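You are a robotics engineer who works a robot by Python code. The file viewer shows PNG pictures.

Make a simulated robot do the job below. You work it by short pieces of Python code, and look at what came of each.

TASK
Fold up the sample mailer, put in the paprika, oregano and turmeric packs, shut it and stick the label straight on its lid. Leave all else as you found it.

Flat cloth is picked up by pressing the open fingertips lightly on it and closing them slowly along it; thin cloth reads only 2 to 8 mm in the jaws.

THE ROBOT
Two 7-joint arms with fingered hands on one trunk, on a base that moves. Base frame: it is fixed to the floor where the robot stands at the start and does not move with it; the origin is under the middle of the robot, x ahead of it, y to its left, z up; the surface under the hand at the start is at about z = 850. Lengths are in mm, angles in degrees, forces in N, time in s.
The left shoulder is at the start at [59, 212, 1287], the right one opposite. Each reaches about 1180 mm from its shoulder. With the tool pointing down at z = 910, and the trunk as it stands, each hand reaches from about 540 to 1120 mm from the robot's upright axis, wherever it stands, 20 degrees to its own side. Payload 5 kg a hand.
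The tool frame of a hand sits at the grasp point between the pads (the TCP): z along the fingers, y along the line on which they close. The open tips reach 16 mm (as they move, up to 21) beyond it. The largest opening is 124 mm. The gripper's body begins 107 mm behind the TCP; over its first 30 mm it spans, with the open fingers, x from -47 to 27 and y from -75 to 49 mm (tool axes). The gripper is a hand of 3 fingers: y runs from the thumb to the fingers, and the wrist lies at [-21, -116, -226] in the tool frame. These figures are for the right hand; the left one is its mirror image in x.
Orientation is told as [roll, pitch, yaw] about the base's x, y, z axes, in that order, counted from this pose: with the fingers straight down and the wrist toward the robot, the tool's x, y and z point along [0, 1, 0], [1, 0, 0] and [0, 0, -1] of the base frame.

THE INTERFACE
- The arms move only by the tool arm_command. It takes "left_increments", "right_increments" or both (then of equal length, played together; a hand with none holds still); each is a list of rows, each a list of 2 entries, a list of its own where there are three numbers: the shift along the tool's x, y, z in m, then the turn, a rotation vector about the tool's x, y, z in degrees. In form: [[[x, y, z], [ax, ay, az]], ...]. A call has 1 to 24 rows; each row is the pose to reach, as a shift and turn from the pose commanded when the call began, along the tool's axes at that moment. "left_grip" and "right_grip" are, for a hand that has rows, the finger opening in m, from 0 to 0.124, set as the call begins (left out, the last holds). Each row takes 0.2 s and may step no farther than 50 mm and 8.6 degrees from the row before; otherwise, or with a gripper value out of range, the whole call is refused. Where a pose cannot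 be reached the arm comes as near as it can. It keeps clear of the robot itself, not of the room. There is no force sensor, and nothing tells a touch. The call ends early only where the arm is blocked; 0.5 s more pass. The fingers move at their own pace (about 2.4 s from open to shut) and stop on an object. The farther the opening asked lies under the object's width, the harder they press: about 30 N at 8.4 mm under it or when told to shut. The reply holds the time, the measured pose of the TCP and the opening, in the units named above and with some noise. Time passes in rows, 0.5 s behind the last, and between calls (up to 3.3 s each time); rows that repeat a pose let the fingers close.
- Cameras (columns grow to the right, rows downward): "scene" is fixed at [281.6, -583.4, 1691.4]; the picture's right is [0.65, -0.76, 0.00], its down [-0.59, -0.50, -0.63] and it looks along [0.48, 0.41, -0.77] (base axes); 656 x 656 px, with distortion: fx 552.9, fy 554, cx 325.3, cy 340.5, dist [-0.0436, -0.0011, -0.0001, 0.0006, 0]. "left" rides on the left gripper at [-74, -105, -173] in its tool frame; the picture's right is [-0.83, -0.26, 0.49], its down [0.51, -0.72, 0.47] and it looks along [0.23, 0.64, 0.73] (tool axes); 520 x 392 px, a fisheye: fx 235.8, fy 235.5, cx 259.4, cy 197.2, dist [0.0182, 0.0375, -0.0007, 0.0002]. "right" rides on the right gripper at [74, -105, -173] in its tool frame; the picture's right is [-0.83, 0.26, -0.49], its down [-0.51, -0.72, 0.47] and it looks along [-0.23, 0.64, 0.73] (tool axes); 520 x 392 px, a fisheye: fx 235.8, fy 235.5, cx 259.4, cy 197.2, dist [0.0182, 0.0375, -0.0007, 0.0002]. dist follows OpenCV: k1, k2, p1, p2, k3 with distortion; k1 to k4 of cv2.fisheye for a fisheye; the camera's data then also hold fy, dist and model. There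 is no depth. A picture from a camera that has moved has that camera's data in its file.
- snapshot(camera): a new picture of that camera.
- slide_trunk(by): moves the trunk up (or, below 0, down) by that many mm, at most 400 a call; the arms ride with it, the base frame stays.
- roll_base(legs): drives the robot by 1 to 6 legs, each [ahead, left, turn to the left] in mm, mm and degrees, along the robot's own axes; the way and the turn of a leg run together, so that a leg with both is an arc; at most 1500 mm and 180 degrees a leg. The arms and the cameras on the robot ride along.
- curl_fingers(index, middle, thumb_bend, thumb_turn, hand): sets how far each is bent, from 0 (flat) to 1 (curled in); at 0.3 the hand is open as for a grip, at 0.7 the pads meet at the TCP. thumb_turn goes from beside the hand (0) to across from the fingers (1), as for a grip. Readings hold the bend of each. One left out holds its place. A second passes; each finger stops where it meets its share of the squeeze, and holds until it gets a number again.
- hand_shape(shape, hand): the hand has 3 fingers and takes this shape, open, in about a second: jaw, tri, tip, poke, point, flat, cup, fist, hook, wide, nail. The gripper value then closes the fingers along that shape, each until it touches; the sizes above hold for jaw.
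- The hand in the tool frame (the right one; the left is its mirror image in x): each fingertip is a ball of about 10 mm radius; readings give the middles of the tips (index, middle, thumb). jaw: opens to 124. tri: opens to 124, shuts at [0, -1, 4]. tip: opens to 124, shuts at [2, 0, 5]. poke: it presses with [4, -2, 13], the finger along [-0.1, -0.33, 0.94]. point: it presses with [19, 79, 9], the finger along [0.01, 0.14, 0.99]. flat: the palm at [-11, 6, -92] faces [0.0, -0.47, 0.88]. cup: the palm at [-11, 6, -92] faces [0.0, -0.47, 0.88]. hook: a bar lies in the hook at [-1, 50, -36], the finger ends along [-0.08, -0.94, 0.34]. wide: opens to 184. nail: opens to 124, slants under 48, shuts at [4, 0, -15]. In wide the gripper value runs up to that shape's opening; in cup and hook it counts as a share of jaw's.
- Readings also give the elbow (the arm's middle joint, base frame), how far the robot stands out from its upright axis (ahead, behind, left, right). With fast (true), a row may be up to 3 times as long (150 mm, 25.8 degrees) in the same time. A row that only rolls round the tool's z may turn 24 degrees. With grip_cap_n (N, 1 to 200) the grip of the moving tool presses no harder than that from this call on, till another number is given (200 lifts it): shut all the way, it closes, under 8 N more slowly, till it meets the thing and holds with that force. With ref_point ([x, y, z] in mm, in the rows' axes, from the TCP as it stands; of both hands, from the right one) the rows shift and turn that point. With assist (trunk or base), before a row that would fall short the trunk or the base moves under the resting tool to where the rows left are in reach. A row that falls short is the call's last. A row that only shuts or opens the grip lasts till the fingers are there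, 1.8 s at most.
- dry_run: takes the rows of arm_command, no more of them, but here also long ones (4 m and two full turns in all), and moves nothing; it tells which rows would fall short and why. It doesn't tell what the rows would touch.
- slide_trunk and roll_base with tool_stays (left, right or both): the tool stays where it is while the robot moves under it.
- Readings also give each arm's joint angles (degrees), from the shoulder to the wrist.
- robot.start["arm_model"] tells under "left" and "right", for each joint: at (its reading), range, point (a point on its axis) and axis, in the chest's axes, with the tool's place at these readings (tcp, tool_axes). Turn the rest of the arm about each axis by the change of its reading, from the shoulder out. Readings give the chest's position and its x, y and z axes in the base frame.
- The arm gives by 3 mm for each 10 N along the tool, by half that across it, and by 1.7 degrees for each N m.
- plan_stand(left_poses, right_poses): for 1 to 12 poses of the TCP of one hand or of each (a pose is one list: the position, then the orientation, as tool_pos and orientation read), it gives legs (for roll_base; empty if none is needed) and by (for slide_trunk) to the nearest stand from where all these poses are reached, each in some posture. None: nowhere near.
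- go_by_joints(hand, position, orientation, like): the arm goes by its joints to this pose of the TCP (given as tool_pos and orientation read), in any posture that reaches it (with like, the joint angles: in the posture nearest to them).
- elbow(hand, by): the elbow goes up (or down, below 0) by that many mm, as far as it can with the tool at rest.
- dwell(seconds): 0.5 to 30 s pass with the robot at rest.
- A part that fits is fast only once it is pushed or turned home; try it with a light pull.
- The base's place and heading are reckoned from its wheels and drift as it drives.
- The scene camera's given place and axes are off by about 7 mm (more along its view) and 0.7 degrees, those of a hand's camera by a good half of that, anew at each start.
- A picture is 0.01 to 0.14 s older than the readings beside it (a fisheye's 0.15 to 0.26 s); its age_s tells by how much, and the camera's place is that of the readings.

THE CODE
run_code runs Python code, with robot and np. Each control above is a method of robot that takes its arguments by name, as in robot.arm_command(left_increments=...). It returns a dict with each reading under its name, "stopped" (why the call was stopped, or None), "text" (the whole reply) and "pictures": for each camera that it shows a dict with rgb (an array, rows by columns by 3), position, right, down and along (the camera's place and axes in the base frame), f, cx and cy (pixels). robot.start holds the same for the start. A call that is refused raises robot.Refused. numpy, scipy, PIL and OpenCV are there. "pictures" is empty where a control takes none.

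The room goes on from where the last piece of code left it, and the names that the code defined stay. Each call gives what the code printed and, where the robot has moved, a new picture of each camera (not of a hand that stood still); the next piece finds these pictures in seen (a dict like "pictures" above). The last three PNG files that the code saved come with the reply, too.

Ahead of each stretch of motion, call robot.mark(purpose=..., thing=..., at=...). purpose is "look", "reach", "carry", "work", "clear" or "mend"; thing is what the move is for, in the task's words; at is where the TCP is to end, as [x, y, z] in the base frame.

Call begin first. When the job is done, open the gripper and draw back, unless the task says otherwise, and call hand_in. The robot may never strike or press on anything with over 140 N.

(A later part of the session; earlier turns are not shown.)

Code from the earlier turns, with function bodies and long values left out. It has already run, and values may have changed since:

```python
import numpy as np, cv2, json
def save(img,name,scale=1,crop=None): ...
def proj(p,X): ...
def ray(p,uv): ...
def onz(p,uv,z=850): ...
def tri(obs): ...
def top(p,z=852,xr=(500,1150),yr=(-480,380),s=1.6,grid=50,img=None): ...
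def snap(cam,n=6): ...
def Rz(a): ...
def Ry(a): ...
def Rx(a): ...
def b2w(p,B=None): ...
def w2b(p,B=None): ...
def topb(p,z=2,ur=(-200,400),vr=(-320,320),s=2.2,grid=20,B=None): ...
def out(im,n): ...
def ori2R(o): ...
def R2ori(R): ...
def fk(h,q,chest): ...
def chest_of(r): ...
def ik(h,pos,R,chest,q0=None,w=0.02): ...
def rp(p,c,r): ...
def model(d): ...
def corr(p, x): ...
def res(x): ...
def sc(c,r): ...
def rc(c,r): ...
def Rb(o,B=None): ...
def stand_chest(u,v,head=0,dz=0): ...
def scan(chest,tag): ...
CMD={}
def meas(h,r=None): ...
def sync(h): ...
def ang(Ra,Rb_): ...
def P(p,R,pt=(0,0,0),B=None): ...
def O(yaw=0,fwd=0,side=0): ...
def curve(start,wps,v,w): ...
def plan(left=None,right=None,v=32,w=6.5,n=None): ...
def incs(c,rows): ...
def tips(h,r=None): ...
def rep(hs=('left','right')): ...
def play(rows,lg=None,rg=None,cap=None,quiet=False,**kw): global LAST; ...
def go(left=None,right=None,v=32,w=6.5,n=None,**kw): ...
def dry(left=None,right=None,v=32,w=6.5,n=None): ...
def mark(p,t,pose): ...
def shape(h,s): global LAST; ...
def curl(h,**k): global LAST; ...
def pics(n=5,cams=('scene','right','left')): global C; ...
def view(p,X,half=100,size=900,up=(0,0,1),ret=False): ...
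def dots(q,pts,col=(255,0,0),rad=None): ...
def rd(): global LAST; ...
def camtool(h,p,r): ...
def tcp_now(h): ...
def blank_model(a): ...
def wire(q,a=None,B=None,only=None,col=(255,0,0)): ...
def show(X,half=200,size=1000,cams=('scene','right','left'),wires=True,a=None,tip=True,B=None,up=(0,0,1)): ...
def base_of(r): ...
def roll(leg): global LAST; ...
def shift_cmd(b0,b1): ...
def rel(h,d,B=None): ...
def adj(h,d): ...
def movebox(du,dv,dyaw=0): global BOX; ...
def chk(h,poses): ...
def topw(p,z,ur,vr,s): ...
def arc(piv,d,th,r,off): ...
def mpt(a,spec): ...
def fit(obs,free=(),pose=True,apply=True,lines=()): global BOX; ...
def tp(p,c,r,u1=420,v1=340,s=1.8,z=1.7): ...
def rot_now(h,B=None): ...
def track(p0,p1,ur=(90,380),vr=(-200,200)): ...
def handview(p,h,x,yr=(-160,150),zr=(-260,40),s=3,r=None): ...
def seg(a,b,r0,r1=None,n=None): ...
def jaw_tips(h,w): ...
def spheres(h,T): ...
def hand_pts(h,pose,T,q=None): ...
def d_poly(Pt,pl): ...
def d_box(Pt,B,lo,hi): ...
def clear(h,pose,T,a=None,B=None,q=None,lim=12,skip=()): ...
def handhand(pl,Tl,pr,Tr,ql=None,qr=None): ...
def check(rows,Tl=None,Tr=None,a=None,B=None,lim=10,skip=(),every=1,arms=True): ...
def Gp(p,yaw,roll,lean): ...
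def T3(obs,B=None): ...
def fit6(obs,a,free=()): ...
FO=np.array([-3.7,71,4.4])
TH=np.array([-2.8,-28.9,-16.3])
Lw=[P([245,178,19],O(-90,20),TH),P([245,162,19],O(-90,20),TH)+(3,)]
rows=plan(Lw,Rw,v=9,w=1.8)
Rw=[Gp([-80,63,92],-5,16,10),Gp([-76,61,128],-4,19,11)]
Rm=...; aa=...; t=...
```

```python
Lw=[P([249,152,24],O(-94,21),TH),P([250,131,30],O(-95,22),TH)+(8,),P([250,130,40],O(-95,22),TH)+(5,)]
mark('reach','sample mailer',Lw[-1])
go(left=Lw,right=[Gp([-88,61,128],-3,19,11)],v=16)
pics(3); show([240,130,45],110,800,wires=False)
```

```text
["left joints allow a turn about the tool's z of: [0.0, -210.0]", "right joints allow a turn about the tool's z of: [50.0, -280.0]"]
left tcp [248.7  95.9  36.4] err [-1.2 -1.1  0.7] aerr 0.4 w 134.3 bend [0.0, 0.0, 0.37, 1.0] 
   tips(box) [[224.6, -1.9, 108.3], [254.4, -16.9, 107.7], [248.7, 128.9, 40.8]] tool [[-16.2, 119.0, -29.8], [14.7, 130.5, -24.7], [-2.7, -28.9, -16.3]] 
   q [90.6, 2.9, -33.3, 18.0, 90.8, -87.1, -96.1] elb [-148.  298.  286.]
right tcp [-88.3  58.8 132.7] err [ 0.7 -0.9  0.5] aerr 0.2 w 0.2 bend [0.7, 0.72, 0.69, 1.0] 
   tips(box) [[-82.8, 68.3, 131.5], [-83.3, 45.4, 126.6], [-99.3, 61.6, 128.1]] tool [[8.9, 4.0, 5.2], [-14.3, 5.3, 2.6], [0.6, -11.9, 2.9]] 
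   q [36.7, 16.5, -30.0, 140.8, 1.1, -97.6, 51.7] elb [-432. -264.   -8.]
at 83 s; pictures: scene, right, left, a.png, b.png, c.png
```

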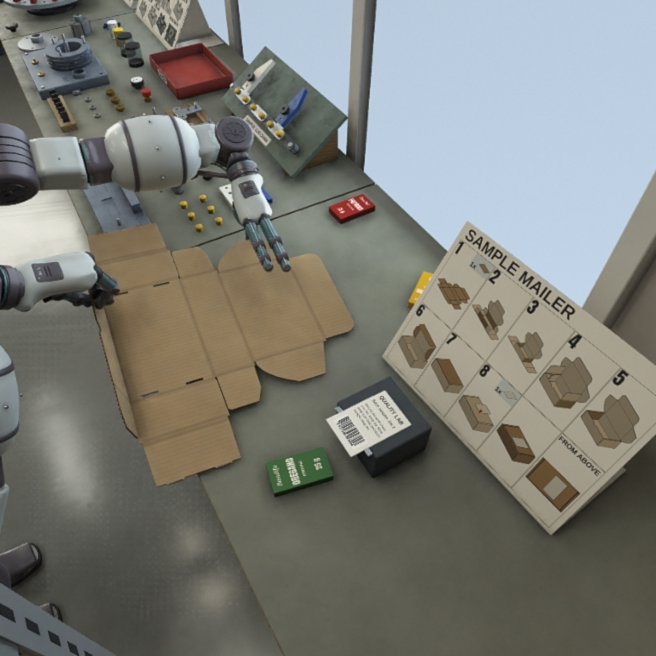

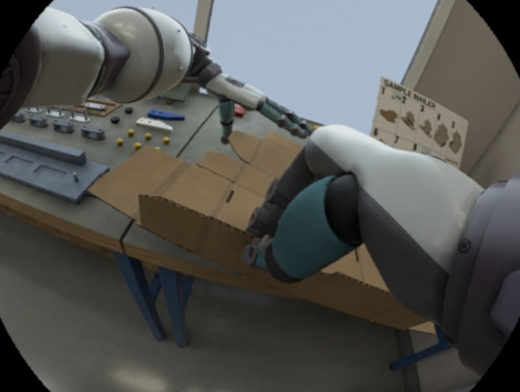

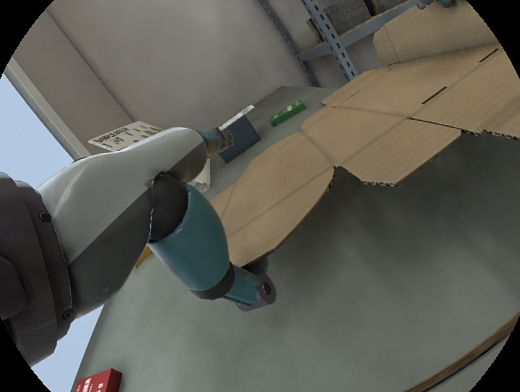

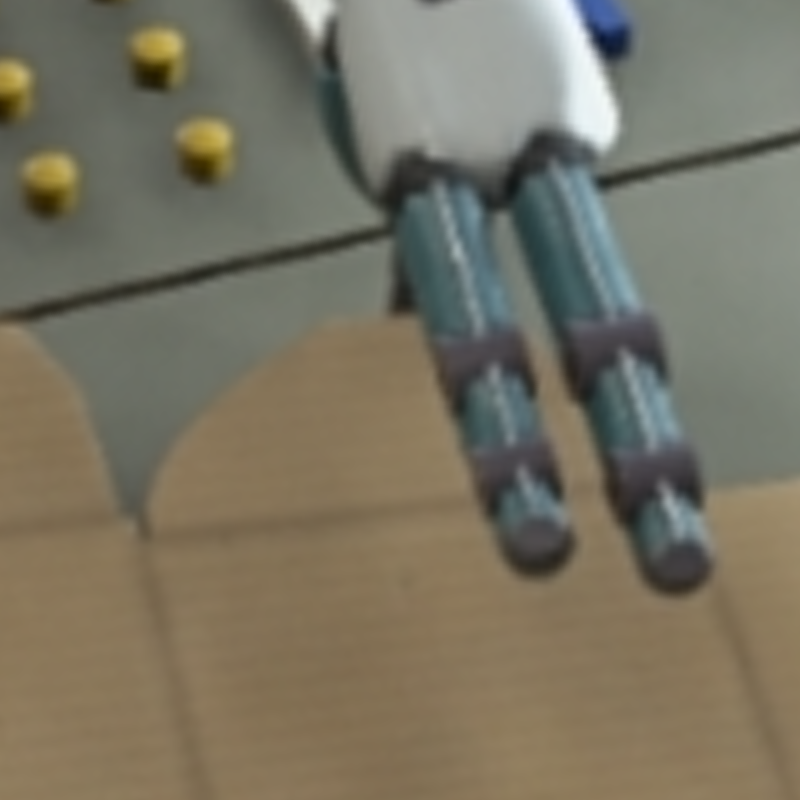

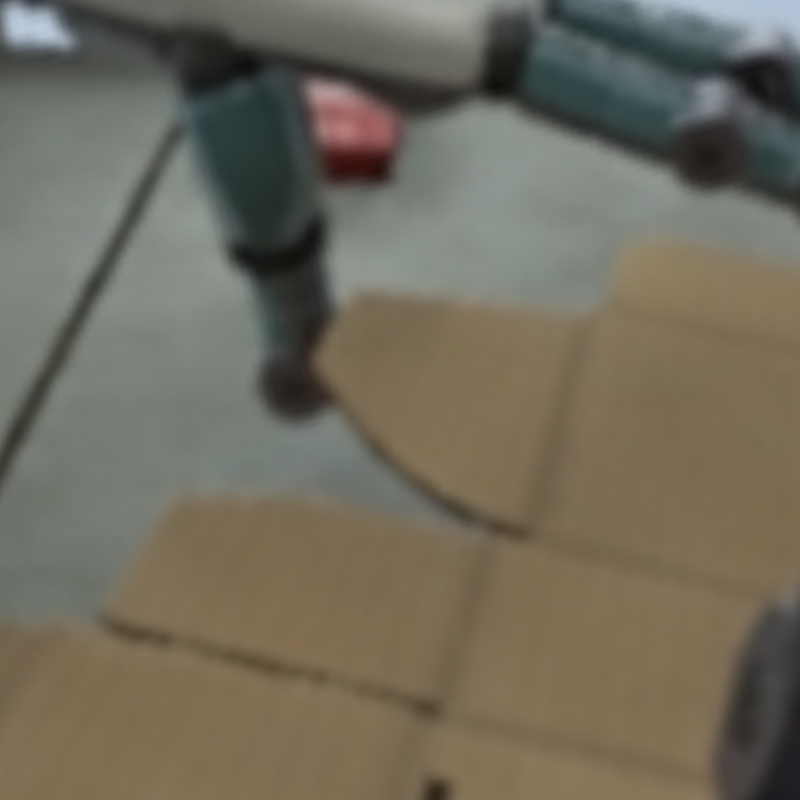

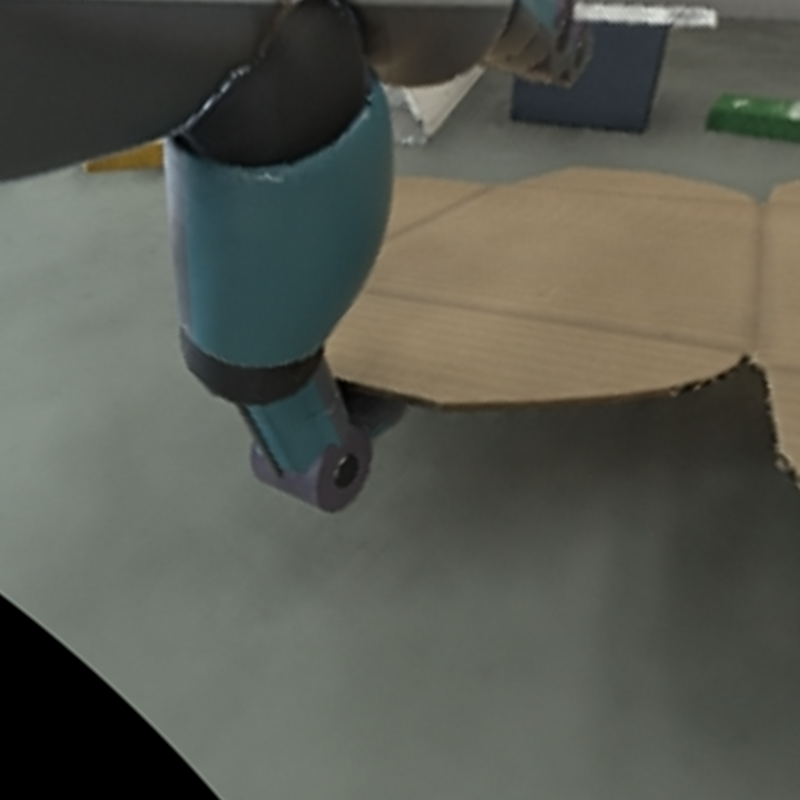

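```python
Lw=[P([249,131,38],O(-93,22),TH),P([247,133,21],O(-90,21),TH)]
Rw=[Gp([-89,63,98],-2,17,10),Gp([-90,65,69],-1,14,9)]
dry(Lw,Rw,v=9)
mark('carry','sample mailer',Rw[-1])
rows=plan(right=Rw,v=8); N=len(rows['right'])
rows['left']=[CMD['left']]*2+plan(left=Lw,n=N-2)['left']
play(rows)
pics(3); show([120,60,30],240,1000,wires=False)
```

```text
7 rows: every row is in reach
left fingertips at the last pose, as now bent (base frame): [[810.0, -7.0, 938.0], [835.0, -30.0, 937.0], [867.0, 114.0, 872.0]]
right fingertips at the last pose, as now bent (base frame): [[534.0, 168.0, 922.0], [527.0, 147.0, 920.0], [517.0, 168.0, 920.0]]
["left joints allow a turn about the tool's z of: [0.0, -200.0]", "right joints allow a turn about the tool's z of: [60.0, -310.0]"]
right tcp [-91.6  62.8  74. ] err [-0.9 -1.2  0.7] aerr 0.3 w 0.2 bend [0.7, 0.72, 0.69, 1.0] 
   tips(box) [[-86.6, 72.4, 71.8], [-87.4, 49.7, 69.4], [-104.6, 64.6, 69.4]] tool [[8.9, 4.0, 5.2], [-13.7, 4.2, 2.0], [0.4, -13.6, 2.8]] 
   q [34.3, 18.7, -33.2, 136.9, -0.5, -93.4, 50.2] elb [-449. -283.   -8.]
left tcp [248.3 100.3  16.4] err [-1.5  0.1  0.3] aerr 0.2 w 134.4 bend [0.0, 0.0, 0.37, 1.0] 
   tips(box) [[232.5, 0.0, 87.1], [263.4, -12.5, 86.4], [245.5, 133.1, 21.2]] tool [[-16.2, 119.0, -29.8], [14.7, 130.5, -24.7], [-2.7, -28.9, -16.3]] 
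   q [84.8, 6.1, -32.9, 29.4, 89.7, -82.6, -88.7] elb [-167.  323.  239.]
at 85 s; pictures: scene, right, left, a.png, b.png, c.png
```

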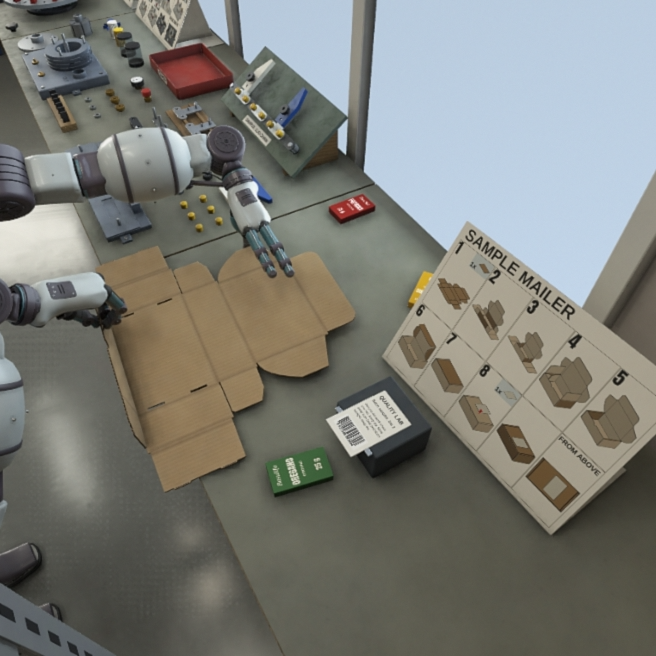

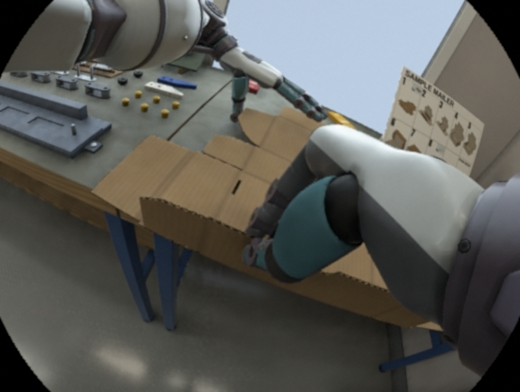

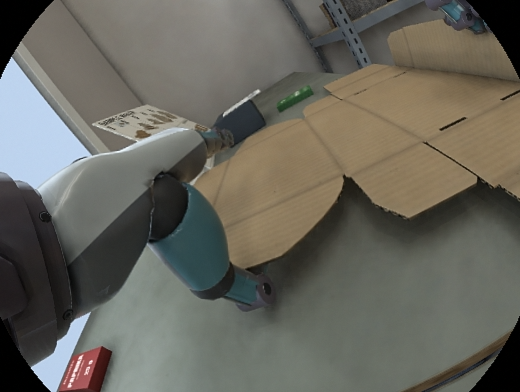

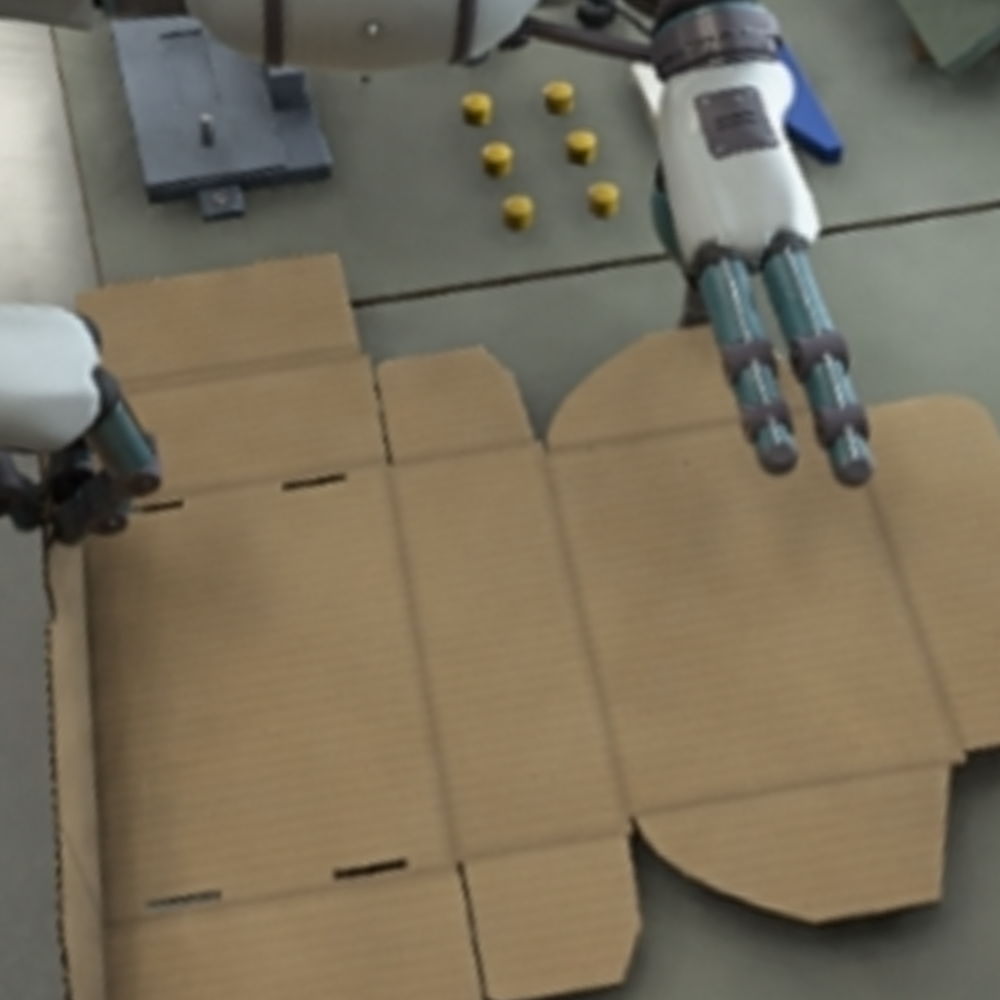

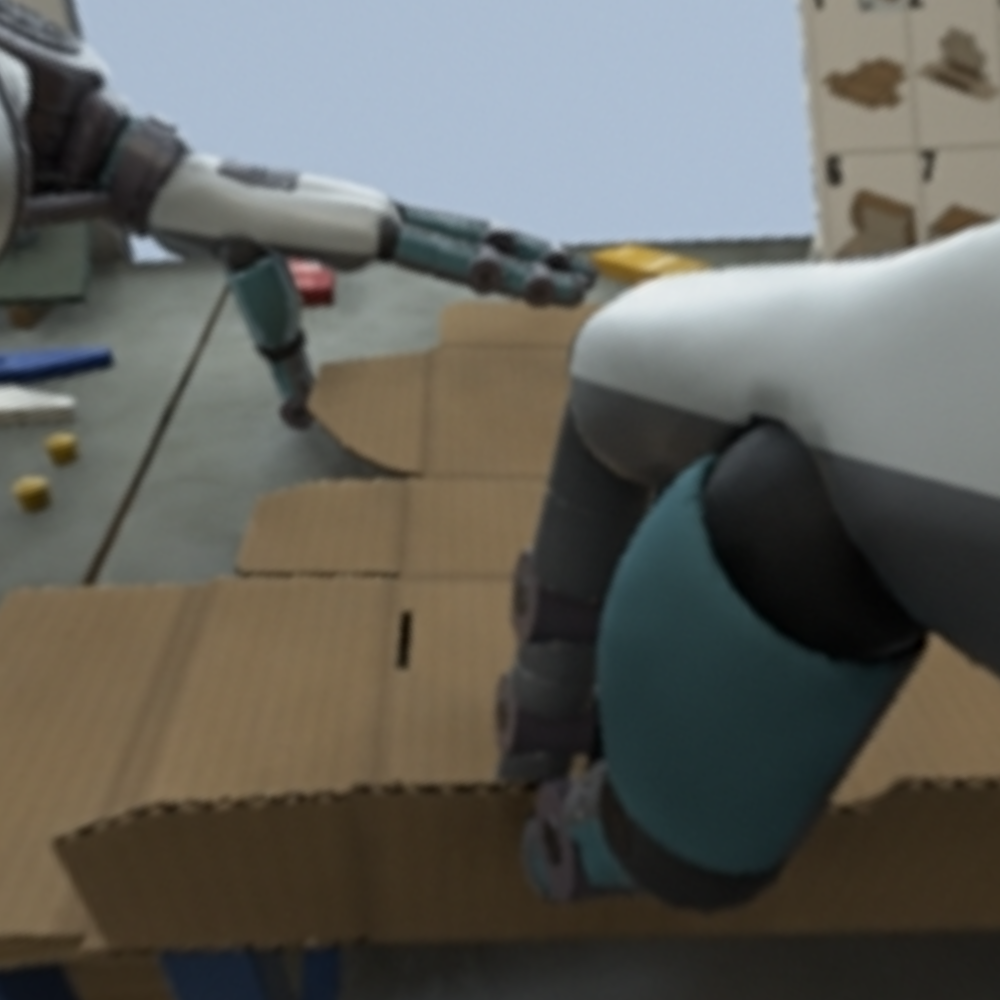

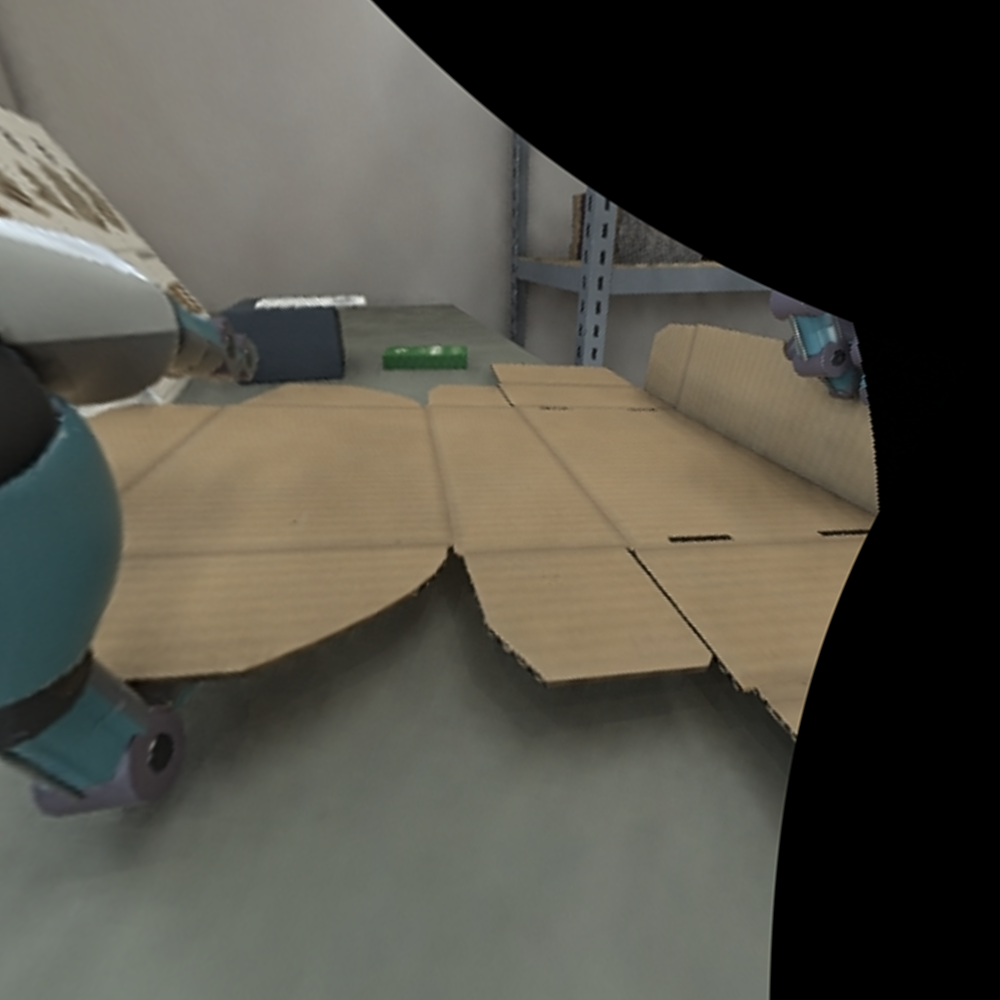

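```python
aa,Rm,t=fit6([('scene',(184,899),('slotRb',)),('scene',(371,869),('slotRa',)),('scene',(314,483),('slotLa',)),('scene',(338,254),('iL',2)),('scene',(817,923),('dR',3)),('scene',(941,902),('dR',4)),
 ('left',(700,539),('slotLa',)),('right',(404,639),('slotLa',)),('right',(307,402),('dL',3)),('right',(322,366),('dL',4))],dict(front=89),('back',))
movebox(t[0],t[1],np.degrees(np.arctan2(Rm[1,0],Rm[0,0])))
Rh=P([8,66,0],O(0,10),FO)
mark('work','sample mailer',Rh)
c=CMD['right']
rows=plan(right=[P([-2,66,70],O(2,9,8),FO)],n=5)
CMD['right']=rows['right'][-1]; r2=plan(right=[P([8,66,28],O(0,10),FO),Rh+(5,)],v=8); CMD['right']=c
rows['right']+=r2['right']; print(len(rows['right']))
play(rows,rg=124,cap=200); rep(['left'])
pics(3); ANG=dict(front=89,back=10); show([80,40,30],260,1000)
```

```text
pos [-10.9  -5.2  11. ] rpy [ 3.3  0.1 -4.1] {'back': np.float64(5.8)} [1.4 1.5 1.8 3.4 1.3 2.1 3.  2.5 5.3 2.6]
17
["right joints allow a turn about the tool's z of: [80.0, -280.0]"]
right tcp [-63.3  68.1   0.5] err [-0.6 -1.6  8.5] aerr 2.0 w 122.4 bend [0.31, 0.29, 0.3, 0.97] 
   tips(box) [[7.3, 76.7, 11.6], [9.1, 52.4, 12.0], [-133.8, 68.7, -16.6]] tool [[8.8, 71.3, 3.8], [-15.5, 73.2, 3.8], [0.4, -72.6, 2.1]] 
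   q [36.3, 18.5, -44.0, 127.1, -16.2, -93.7, 50.5] elb [-406. -298.   -7.]
left tcp [249.4 123.4  16.1] err [-3.2 -0.2 -0. ] aerr 0.1 w 134.5 bend [0.0, 0.0, 0.36, 1.0] 
   tips(box) [[240.5, 22.2, 86.8], [272.2, 11.9, 86.1], [244.4, 156.0, 20.9]] tool [[-16.2, 119.0, -29.8], [14.7, 130.5, -24.7], [-2.7, -28.9, -16.3]] 
   q [84.9, 6.0, -32.9, 29.1, 89.7, -82.6, -89.0] elb [-179.  318.  242.]
at 89 s; pictures: scene, right, a.png, b.png, c.png
```

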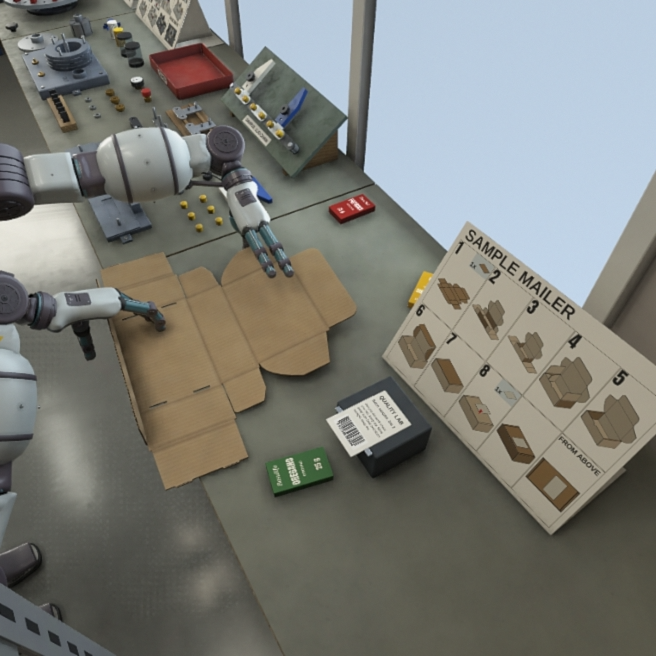

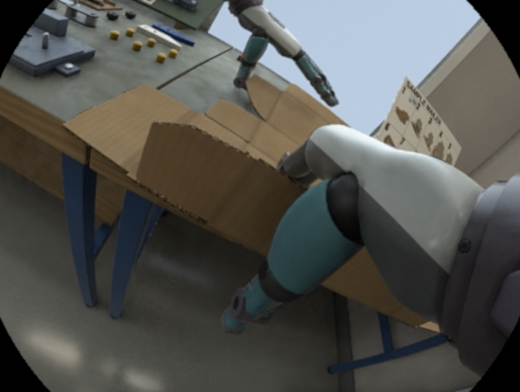

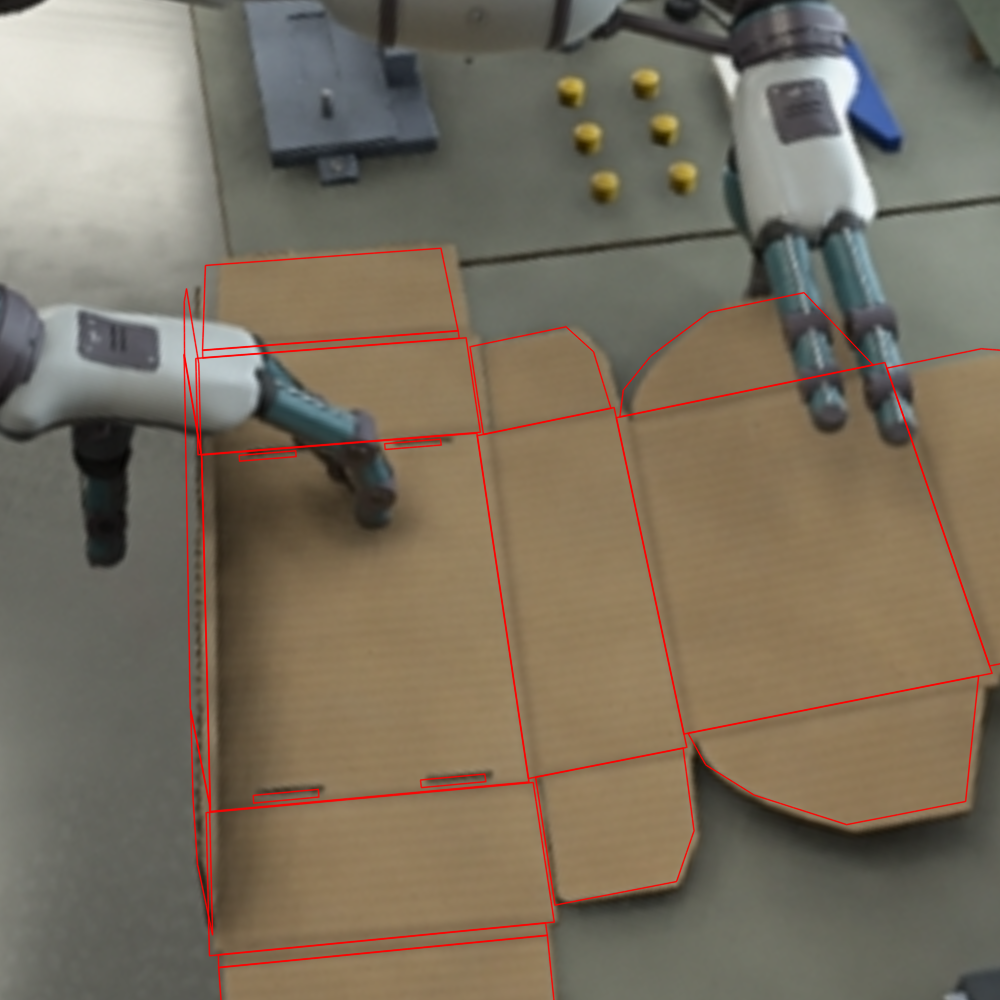

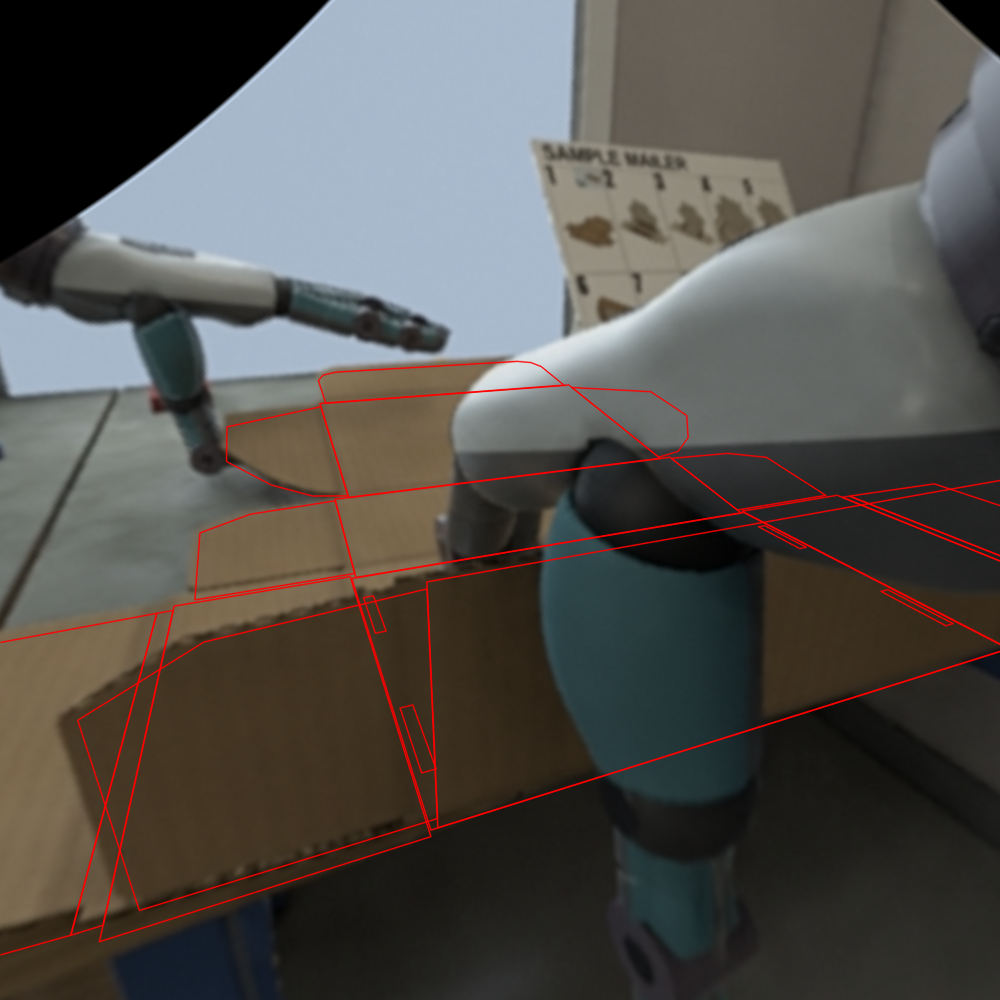

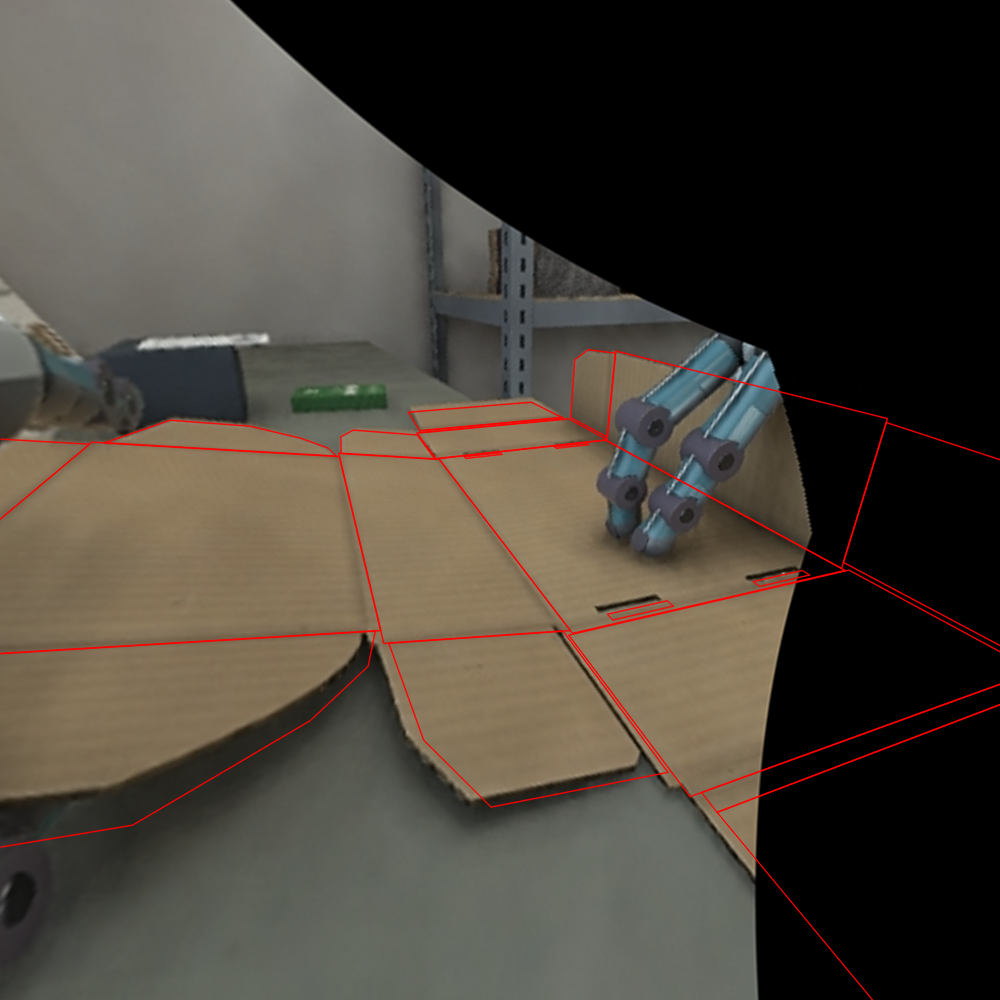

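```python
import inspect
import dis
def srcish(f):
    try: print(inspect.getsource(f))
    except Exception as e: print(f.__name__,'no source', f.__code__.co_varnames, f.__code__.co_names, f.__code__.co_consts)
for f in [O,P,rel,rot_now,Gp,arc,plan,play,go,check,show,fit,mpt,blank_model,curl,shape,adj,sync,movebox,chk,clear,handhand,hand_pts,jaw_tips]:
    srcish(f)
C=pics(3)
show(b2w([80,0,20]),half=380)
rep()
```

```text
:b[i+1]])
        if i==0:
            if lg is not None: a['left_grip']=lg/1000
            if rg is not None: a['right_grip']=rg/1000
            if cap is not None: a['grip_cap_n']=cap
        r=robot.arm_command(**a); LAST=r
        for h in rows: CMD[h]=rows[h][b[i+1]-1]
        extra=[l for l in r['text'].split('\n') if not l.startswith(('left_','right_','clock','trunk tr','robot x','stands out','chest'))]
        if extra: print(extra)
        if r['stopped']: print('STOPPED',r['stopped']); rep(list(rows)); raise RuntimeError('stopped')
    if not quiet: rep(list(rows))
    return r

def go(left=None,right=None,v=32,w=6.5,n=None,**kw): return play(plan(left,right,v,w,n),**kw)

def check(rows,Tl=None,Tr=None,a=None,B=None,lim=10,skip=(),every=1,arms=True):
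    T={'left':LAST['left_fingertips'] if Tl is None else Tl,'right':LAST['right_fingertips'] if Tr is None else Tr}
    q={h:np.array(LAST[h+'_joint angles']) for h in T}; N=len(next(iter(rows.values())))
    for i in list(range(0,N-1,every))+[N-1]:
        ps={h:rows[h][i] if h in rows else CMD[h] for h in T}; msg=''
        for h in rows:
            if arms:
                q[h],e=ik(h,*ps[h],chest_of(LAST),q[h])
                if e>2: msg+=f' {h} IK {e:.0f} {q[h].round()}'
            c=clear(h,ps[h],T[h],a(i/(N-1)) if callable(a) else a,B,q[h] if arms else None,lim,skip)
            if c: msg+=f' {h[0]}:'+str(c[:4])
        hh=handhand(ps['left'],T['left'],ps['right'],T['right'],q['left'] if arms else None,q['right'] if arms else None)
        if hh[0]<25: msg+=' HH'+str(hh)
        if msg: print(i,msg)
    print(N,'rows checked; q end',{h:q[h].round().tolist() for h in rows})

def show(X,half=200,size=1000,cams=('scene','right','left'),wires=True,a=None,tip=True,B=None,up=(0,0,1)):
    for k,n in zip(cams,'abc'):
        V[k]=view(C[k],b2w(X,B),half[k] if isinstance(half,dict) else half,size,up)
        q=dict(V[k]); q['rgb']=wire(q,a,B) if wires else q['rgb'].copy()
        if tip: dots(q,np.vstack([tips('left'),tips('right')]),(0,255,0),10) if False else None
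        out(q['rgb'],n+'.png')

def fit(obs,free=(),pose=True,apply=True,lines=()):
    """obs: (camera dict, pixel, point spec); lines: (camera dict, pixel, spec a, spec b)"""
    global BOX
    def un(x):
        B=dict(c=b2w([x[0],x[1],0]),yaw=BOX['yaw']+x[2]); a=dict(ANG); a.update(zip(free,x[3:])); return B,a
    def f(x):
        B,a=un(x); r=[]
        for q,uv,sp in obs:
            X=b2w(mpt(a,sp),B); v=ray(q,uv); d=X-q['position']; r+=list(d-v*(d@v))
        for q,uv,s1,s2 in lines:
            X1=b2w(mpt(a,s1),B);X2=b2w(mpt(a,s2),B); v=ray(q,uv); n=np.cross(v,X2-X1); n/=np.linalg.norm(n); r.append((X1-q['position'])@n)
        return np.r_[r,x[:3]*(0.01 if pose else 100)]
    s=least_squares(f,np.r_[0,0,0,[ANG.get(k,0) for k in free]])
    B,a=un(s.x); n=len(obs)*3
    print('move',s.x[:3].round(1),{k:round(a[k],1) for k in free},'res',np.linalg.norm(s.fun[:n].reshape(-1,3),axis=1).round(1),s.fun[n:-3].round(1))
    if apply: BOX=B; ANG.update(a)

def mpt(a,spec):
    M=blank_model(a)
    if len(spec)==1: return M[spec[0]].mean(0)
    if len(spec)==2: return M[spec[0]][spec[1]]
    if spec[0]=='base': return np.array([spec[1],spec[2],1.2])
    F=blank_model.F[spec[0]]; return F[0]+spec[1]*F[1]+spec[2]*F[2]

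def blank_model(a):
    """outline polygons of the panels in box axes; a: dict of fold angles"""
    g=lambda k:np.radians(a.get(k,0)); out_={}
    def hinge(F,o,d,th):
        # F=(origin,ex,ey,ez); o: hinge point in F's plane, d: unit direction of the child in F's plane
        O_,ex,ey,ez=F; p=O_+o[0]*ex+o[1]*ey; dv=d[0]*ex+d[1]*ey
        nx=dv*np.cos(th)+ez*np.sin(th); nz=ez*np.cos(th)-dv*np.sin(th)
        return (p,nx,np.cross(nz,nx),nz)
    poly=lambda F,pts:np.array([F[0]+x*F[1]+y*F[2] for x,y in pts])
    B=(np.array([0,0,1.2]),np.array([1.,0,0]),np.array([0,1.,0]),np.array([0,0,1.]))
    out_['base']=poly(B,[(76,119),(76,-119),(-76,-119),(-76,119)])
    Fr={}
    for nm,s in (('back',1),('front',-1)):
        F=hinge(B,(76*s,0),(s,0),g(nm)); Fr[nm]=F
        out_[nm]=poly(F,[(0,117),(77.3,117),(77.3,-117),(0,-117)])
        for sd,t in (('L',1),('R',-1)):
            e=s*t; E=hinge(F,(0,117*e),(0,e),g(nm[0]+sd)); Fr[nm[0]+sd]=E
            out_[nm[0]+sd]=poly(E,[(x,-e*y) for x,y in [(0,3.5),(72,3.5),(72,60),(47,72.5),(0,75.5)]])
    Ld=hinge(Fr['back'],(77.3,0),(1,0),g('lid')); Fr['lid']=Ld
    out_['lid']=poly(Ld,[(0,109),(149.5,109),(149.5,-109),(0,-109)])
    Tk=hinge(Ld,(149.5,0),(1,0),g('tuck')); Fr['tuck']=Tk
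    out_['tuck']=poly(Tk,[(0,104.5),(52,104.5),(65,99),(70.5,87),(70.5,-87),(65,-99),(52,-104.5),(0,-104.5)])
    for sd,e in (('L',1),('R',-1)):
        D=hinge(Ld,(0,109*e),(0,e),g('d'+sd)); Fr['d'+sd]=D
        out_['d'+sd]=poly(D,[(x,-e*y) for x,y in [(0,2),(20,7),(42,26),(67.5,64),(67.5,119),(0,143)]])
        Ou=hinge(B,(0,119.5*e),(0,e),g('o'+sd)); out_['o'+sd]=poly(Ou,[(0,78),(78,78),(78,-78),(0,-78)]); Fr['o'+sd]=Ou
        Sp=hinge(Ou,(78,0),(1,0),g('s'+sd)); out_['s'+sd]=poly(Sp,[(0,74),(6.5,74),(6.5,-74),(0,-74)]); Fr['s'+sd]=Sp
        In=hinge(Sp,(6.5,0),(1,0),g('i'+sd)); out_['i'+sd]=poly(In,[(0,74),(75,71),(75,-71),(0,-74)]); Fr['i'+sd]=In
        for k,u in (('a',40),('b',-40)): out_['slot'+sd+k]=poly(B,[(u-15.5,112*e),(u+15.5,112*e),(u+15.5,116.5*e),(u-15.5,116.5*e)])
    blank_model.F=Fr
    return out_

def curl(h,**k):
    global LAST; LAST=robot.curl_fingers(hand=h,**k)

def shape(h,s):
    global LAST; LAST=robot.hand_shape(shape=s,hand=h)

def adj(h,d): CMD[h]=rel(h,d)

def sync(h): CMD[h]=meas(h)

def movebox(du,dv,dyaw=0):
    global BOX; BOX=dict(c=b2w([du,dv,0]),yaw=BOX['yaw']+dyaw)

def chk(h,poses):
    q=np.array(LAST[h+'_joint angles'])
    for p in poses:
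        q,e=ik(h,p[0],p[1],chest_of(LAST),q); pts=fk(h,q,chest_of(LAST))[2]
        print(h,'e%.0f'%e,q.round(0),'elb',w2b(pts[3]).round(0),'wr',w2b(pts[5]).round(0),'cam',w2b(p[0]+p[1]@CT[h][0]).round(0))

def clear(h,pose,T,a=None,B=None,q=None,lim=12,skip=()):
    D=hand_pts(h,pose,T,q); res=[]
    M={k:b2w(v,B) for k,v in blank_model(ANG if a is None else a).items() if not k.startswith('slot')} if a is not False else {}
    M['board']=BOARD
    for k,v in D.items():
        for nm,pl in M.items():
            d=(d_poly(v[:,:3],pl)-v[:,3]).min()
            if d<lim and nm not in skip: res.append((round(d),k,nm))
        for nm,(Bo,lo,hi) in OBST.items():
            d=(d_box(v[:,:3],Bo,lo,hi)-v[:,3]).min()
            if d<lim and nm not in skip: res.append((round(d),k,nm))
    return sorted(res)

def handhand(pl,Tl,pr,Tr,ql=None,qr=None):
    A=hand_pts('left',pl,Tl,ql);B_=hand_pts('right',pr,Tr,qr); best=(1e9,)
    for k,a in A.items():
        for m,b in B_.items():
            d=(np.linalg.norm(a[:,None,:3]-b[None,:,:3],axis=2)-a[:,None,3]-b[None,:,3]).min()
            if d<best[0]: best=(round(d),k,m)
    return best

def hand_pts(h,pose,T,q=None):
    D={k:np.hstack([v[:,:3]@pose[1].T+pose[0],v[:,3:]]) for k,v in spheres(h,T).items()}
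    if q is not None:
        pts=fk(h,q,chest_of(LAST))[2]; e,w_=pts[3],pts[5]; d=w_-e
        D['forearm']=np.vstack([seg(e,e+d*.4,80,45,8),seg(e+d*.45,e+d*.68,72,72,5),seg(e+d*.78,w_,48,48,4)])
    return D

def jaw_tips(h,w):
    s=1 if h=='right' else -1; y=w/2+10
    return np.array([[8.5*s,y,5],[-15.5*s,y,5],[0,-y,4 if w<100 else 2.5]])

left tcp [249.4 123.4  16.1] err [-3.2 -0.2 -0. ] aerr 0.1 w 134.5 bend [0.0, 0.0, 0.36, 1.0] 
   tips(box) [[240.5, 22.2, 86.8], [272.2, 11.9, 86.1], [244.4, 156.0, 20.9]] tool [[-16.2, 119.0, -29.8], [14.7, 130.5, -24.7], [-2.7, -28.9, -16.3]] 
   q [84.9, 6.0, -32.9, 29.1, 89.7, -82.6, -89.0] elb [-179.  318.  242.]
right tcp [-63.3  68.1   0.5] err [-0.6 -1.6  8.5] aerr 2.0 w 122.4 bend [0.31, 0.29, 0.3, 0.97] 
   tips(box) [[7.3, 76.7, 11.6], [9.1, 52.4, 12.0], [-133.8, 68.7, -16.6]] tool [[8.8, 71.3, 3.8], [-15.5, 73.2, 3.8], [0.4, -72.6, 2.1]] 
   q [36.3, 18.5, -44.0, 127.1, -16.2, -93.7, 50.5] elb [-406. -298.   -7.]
at 89 s; pictures: a.png, b.png, c.png
```

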